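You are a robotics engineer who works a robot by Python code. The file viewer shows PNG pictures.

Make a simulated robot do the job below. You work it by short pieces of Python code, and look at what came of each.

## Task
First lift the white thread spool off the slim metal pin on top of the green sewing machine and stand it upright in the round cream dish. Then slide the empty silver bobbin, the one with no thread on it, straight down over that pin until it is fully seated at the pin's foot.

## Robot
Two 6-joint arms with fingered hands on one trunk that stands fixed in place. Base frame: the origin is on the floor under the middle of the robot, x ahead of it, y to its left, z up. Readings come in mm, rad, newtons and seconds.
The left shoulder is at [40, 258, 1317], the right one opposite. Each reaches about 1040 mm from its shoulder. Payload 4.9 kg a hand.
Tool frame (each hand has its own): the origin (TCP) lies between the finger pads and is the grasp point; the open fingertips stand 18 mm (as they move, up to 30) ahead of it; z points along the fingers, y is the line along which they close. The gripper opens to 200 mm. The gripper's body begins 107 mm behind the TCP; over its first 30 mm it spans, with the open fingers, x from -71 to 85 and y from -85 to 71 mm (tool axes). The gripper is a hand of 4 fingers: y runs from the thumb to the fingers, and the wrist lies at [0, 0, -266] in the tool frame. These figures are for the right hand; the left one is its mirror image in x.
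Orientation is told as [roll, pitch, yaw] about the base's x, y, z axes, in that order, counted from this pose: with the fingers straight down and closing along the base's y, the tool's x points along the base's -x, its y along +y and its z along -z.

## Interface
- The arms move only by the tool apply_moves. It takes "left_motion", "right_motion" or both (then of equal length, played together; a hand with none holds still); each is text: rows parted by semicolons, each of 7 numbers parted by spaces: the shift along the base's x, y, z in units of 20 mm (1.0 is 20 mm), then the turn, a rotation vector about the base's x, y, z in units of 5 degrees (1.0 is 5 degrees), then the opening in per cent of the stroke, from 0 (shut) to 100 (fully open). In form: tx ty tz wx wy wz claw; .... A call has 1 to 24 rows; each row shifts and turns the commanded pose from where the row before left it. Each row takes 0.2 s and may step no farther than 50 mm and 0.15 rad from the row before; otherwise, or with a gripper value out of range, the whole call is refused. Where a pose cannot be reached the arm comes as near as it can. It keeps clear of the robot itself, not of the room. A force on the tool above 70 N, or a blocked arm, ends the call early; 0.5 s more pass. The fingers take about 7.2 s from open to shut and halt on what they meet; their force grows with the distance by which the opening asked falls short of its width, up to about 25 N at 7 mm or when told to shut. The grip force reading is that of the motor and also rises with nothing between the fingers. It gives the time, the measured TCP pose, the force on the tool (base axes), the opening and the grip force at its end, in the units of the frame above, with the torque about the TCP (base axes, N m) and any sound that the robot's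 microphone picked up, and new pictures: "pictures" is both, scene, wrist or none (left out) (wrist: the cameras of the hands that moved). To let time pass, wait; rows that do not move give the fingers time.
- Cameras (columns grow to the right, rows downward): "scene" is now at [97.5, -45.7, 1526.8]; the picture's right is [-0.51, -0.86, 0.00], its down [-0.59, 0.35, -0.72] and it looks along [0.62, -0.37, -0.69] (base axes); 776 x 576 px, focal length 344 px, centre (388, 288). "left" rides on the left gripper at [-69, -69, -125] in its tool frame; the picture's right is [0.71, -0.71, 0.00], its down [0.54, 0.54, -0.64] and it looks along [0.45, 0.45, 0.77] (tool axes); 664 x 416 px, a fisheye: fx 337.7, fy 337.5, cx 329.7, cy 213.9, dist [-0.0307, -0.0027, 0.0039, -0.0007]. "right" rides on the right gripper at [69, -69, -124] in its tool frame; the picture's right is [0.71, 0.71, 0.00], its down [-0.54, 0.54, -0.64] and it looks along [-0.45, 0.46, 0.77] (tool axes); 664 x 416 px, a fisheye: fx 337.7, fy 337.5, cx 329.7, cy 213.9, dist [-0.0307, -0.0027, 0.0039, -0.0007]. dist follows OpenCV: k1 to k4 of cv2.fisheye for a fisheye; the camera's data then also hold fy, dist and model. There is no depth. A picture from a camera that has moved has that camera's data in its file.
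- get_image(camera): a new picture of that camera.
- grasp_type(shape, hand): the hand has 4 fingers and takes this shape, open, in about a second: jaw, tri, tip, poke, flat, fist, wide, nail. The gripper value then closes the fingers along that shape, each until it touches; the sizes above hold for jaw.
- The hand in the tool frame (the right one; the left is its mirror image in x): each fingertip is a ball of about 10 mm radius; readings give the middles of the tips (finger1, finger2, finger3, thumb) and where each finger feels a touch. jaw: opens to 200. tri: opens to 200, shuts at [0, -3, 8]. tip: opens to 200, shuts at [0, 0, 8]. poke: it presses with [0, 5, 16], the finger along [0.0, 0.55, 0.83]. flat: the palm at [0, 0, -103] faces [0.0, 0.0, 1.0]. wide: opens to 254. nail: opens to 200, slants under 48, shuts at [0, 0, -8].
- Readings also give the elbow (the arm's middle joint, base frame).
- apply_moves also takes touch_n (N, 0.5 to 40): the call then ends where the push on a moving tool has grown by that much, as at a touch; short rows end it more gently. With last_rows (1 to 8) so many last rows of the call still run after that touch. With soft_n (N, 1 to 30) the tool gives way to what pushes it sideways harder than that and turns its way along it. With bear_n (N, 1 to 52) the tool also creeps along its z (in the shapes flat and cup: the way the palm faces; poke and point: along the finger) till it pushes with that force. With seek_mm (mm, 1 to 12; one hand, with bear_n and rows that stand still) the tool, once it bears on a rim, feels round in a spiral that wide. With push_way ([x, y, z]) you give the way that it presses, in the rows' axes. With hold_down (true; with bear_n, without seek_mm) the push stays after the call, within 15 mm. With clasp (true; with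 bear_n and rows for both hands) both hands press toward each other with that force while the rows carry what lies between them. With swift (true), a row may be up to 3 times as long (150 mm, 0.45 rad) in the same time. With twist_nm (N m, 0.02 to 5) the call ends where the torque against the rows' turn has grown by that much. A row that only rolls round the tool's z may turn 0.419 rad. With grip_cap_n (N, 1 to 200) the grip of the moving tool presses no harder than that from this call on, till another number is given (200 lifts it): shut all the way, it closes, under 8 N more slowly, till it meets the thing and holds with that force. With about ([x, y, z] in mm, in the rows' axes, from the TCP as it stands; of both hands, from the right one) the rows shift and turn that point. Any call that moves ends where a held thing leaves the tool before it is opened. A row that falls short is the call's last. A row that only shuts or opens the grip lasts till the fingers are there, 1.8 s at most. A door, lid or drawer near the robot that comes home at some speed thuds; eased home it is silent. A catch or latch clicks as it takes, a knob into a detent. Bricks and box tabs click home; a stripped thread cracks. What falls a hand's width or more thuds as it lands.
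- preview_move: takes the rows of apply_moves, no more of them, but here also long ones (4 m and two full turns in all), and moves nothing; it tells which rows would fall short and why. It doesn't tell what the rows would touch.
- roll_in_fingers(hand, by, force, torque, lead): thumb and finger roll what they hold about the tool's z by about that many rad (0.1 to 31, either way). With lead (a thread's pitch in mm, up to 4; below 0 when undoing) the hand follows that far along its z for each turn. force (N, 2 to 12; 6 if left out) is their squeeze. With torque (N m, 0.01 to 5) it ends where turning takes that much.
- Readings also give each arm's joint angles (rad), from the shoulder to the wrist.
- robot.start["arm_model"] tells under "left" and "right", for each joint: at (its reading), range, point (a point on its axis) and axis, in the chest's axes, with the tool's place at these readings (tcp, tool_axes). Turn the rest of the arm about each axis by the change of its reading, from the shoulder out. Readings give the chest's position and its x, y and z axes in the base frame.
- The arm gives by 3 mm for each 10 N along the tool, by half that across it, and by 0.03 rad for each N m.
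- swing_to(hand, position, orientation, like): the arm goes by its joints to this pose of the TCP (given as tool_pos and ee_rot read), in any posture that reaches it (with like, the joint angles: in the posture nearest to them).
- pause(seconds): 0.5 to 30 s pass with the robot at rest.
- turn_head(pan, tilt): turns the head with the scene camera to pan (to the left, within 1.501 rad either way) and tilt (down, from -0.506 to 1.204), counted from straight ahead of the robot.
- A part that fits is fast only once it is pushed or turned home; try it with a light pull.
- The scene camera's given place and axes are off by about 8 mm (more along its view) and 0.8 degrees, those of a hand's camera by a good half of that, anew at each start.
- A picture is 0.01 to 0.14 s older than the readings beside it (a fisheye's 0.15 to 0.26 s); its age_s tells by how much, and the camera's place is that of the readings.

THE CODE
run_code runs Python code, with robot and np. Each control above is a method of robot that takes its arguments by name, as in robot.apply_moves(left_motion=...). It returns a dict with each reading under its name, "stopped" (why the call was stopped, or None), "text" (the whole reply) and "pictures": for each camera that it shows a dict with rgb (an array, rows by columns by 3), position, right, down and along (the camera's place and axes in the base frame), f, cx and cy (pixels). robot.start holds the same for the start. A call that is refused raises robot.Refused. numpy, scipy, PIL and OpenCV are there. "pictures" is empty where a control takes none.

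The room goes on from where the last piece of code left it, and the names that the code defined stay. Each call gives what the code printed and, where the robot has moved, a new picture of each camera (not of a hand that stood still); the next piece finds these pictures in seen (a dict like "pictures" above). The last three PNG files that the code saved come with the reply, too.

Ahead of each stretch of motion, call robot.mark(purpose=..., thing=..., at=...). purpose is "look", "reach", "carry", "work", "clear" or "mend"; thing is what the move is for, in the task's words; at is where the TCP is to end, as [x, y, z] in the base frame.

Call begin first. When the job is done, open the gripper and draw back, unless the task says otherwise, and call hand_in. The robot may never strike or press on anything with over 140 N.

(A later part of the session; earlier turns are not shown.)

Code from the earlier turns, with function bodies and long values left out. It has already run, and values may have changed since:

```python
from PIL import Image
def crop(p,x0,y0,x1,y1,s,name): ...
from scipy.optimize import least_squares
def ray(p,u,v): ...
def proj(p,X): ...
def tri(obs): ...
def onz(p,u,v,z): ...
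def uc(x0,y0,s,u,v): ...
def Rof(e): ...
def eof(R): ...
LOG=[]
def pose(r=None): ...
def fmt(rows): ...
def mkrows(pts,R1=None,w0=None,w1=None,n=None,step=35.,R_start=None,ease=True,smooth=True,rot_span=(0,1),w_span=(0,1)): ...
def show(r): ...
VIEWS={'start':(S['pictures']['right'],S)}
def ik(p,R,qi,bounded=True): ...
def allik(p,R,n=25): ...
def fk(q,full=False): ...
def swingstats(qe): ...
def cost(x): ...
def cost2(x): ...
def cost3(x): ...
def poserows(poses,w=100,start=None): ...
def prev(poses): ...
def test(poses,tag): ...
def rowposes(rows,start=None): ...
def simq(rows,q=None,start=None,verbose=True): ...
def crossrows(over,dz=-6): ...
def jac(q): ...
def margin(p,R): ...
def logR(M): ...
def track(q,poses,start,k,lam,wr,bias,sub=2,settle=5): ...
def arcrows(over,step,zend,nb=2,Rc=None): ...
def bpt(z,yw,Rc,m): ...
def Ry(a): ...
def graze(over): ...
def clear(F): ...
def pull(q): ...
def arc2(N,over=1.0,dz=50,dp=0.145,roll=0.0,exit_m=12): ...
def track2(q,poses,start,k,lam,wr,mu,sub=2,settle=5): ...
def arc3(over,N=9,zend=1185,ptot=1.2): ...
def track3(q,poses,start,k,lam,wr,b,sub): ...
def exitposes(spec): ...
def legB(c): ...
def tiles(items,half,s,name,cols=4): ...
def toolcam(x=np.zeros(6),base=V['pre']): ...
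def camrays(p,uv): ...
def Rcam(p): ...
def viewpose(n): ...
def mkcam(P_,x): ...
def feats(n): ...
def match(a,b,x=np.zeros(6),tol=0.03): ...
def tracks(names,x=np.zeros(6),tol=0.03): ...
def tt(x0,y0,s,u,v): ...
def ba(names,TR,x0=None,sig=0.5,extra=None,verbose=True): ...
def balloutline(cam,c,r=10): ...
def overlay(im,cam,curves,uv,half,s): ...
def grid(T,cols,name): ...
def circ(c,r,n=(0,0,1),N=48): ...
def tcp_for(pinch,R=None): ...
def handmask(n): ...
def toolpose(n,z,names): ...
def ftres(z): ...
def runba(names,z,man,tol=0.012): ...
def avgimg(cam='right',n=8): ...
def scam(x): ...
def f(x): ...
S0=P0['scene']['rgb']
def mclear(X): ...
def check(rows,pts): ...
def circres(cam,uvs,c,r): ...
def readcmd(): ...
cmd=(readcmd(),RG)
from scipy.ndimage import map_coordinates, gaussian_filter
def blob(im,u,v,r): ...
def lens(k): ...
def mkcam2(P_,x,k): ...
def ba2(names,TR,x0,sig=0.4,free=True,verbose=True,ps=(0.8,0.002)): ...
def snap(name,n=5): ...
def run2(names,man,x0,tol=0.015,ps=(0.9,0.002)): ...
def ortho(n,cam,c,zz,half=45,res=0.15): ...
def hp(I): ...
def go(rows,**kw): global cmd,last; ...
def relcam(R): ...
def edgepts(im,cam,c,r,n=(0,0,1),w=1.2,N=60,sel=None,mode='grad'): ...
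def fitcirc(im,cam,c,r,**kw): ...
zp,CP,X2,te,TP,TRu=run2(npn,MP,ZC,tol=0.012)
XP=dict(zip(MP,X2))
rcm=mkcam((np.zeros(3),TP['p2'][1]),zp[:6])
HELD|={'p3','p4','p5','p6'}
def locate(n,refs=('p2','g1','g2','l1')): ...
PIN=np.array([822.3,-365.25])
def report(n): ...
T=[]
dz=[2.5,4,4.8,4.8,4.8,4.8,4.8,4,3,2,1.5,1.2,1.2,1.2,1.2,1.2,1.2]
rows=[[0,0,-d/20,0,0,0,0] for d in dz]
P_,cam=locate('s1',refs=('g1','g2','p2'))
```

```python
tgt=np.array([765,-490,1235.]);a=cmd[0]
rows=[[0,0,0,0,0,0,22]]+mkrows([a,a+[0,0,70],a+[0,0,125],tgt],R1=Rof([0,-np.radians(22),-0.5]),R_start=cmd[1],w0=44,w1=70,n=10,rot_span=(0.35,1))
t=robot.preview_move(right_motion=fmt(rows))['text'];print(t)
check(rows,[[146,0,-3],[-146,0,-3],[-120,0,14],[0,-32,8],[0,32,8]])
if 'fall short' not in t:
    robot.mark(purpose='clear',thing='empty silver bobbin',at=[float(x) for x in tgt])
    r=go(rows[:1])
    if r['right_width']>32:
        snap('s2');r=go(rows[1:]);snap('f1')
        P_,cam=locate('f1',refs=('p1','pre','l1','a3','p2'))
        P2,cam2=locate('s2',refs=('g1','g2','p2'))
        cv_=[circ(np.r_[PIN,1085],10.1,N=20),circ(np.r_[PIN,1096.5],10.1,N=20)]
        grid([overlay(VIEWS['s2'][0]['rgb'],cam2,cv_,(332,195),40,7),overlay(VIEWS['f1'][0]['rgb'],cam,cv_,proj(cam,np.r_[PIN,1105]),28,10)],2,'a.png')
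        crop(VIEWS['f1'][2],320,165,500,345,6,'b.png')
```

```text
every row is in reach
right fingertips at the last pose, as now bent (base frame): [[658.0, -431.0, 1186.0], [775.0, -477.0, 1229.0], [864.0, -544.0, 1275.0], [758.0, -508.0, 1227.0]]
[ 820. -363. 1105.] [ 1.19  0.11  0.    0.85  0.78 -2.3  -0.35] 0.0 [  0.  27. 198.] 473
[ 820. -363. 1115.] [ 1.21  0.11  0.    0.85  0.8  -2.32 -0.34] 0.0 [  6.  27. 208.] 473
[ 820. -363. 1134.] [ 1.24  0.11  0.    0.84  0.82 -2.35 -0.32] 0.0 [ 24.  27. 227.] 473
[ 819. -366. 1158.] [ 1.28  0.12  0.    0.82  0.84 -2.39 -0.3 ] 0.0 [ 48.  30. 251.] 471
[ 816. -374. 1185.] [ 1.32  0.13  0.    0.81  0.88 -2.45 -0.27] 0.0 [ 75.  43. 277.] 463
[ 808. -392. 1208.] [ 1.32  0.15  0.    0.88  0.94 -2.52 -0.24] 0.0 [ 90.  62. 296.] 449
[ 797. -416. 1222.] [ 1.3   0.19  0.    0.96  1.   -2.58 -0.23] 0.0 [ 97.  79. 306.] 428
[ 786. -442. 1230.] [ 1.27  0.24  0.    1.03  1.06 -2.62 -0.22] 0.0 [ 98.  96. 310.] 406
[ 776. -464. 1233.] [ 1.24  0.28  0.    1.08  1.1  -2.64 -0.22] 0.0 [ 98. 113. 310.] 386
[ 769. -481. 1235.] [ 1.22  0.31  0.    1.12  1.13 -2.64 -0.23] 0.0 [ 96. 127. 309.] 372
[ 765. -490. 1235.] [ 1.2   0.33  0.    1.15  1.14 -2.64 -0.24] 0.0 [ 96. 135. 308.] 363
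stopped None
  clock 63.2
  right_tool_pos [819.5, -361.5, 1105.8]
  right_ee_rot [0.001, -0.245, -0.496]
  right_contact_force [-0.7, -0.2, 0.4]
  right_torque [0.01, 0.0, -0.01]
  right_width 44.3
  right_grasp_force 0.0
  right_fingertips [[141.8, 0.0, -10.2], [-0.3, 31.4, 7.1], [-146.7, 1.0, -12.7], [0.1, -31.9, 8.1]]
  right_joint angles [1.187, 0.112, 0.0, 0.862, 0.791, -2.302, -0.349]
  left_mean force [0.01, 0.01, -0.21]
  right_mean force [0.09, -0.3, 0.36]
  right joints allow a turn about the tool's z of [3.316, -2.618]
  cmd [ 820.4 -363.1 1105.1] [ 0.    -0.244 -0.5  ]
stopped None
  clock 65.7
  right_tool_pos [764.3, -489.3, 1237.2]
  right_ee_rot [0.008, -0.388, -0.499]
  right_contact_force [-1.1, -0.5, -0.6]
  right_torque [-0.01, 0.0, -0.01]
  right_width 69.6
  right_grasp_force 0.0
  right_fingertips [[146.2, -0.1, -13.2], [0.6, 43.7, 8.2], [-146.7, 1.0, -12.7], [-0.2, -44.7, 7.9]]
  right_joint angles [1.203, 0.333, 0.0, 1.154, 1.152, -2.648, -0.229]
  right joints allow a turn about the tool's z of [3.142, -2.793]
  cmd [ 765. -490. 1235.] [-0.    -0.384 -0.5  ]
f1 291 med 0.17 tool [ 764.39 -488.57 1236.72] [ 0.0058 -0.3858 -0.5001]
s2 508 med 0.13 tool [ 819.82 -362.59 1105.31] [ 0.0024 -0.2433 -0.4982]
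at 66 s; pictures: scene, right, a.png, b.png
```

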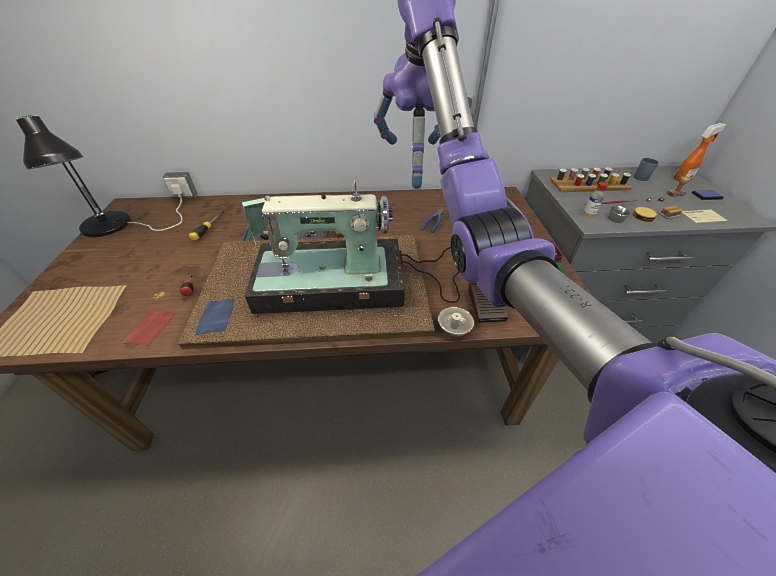

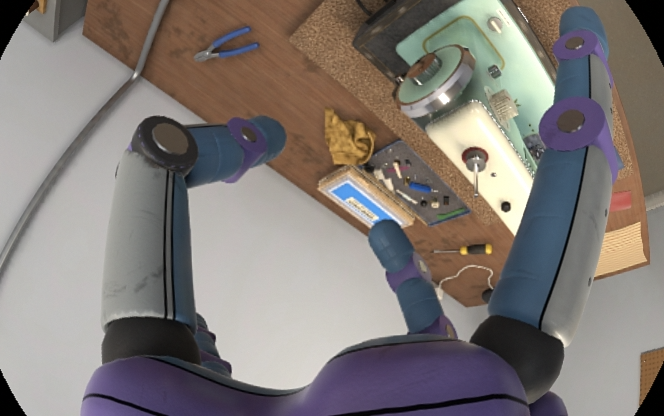

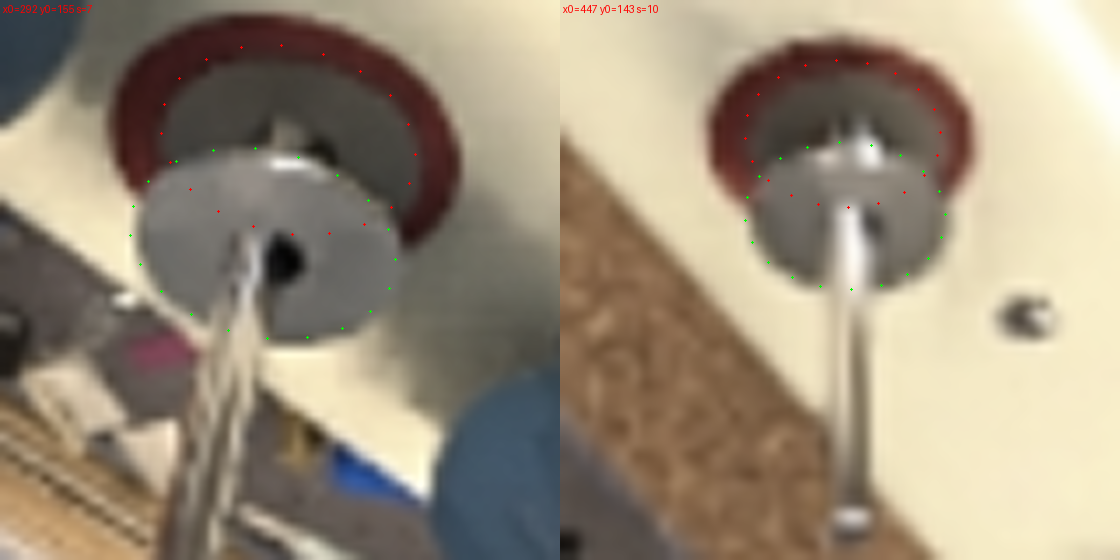

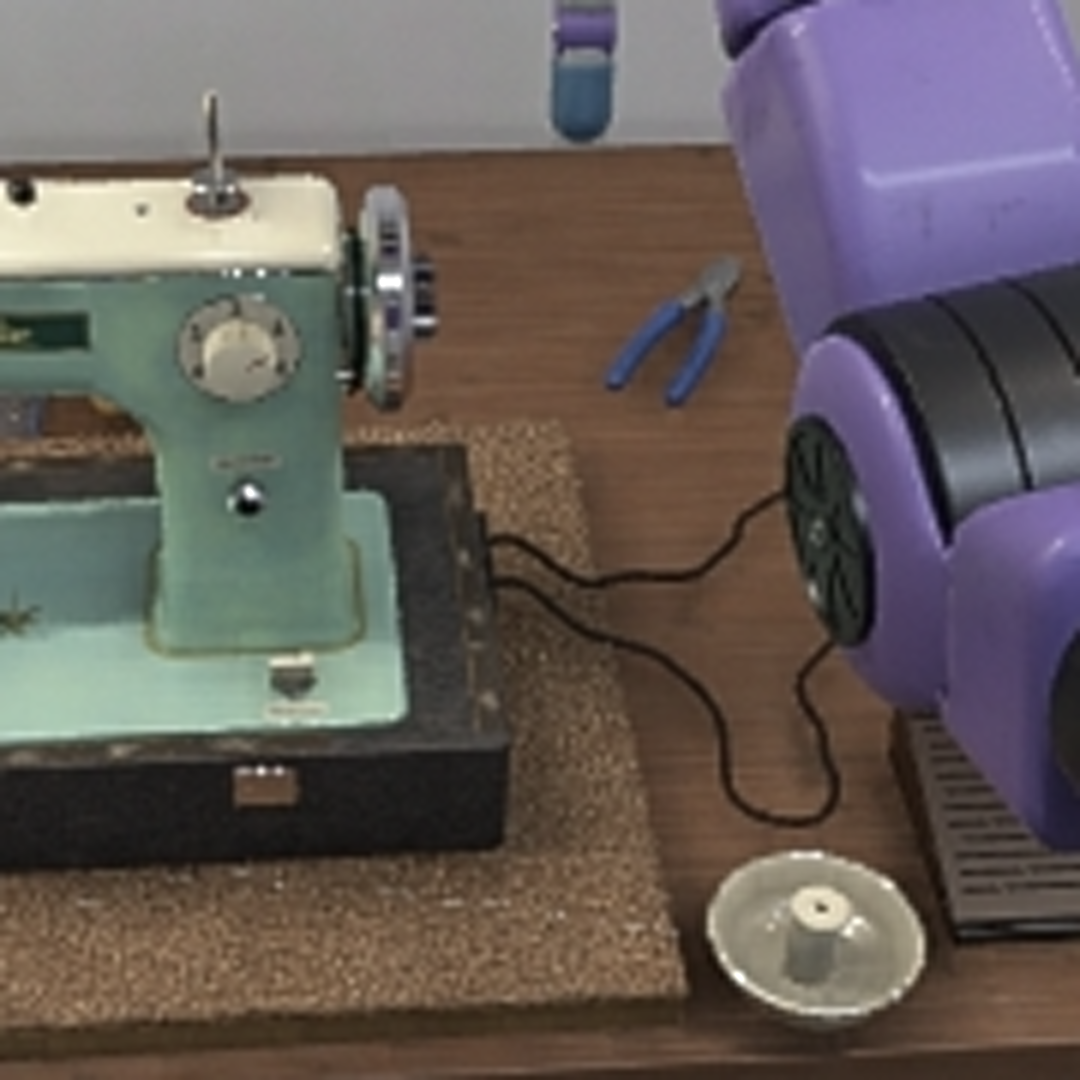

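```python
E={'s2':[tt(292,155,7,*u) for u in [(138,225),(152,277),(190,317),(285,348),(340,338),(385,305),(403,262)]],'f1':[tt(447,143,10,u-560,v) for u,v in [(750,215),(765,255),(810,287),(890,285),(930,257),(947,215)]]}
s=least_squares(lambda x:np.r_[circres(cam2,E['s2'],x[:3],x[3]),circres(cam,E['f1'],x[:3],x[3])],[822,-365,1096,10]);print('top flange',s.x.round(1),'felt',XP['felt'].round(1))
now=np.mean([robot.get_image(camera='scene')['pictures']['scene']['rgb'] for i in range(3)],0)
a=gaussian_filter(now,(1,1,0));b=gaussian_filter(S0.astype(float),(1,1,0));a*=np.median(b/np.maximum(a,1))
Image.fromarray(np.clip(np.abs(a-b)*5,0,255).astype(np.uint8)).resize((1164,864)).save('a.png')
print([k for r in LOG for k in r if 'sound' in k or 'heard' in k])
```

```text
top flange [ 822.8 -364.6 1096.6   10. ] felt [ 822.9 -365.2 1084.9]
[]
at 66 s; pictures: a.png
```

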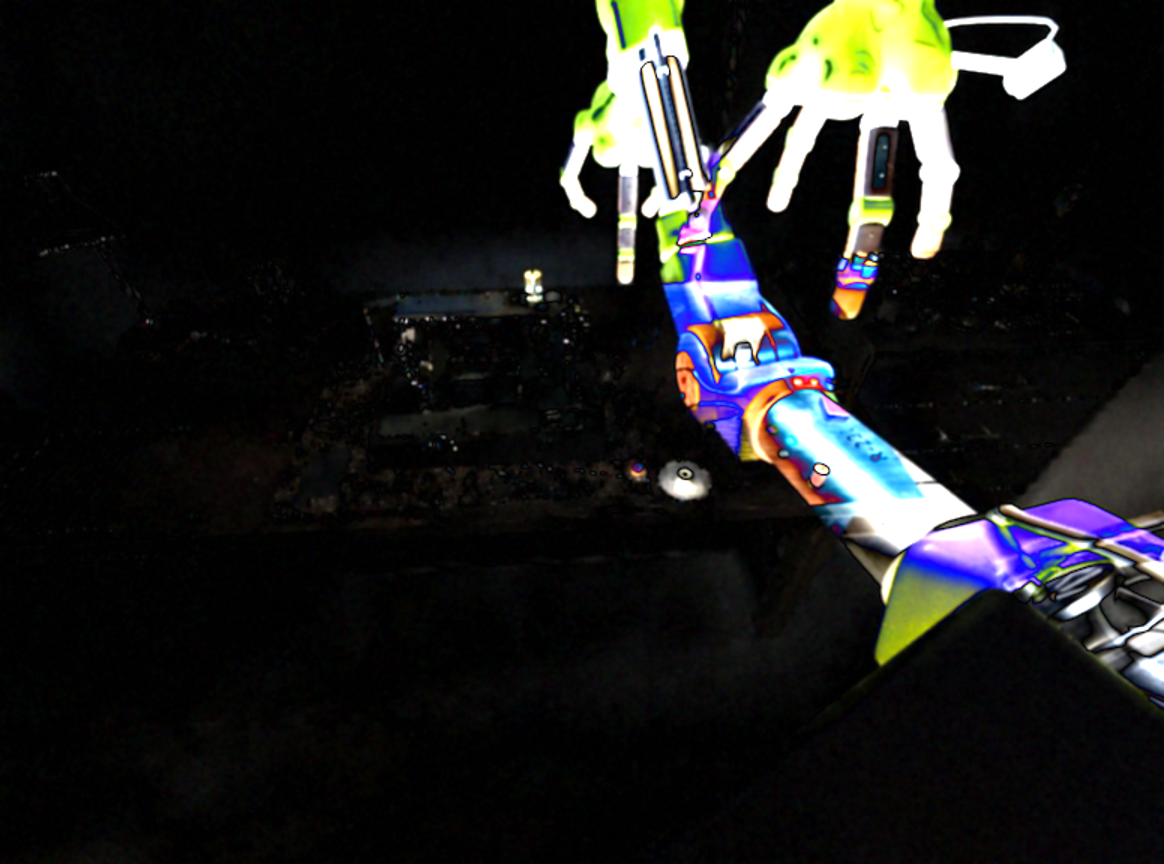

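Request:
hand_in()

```text
Handed in.
```

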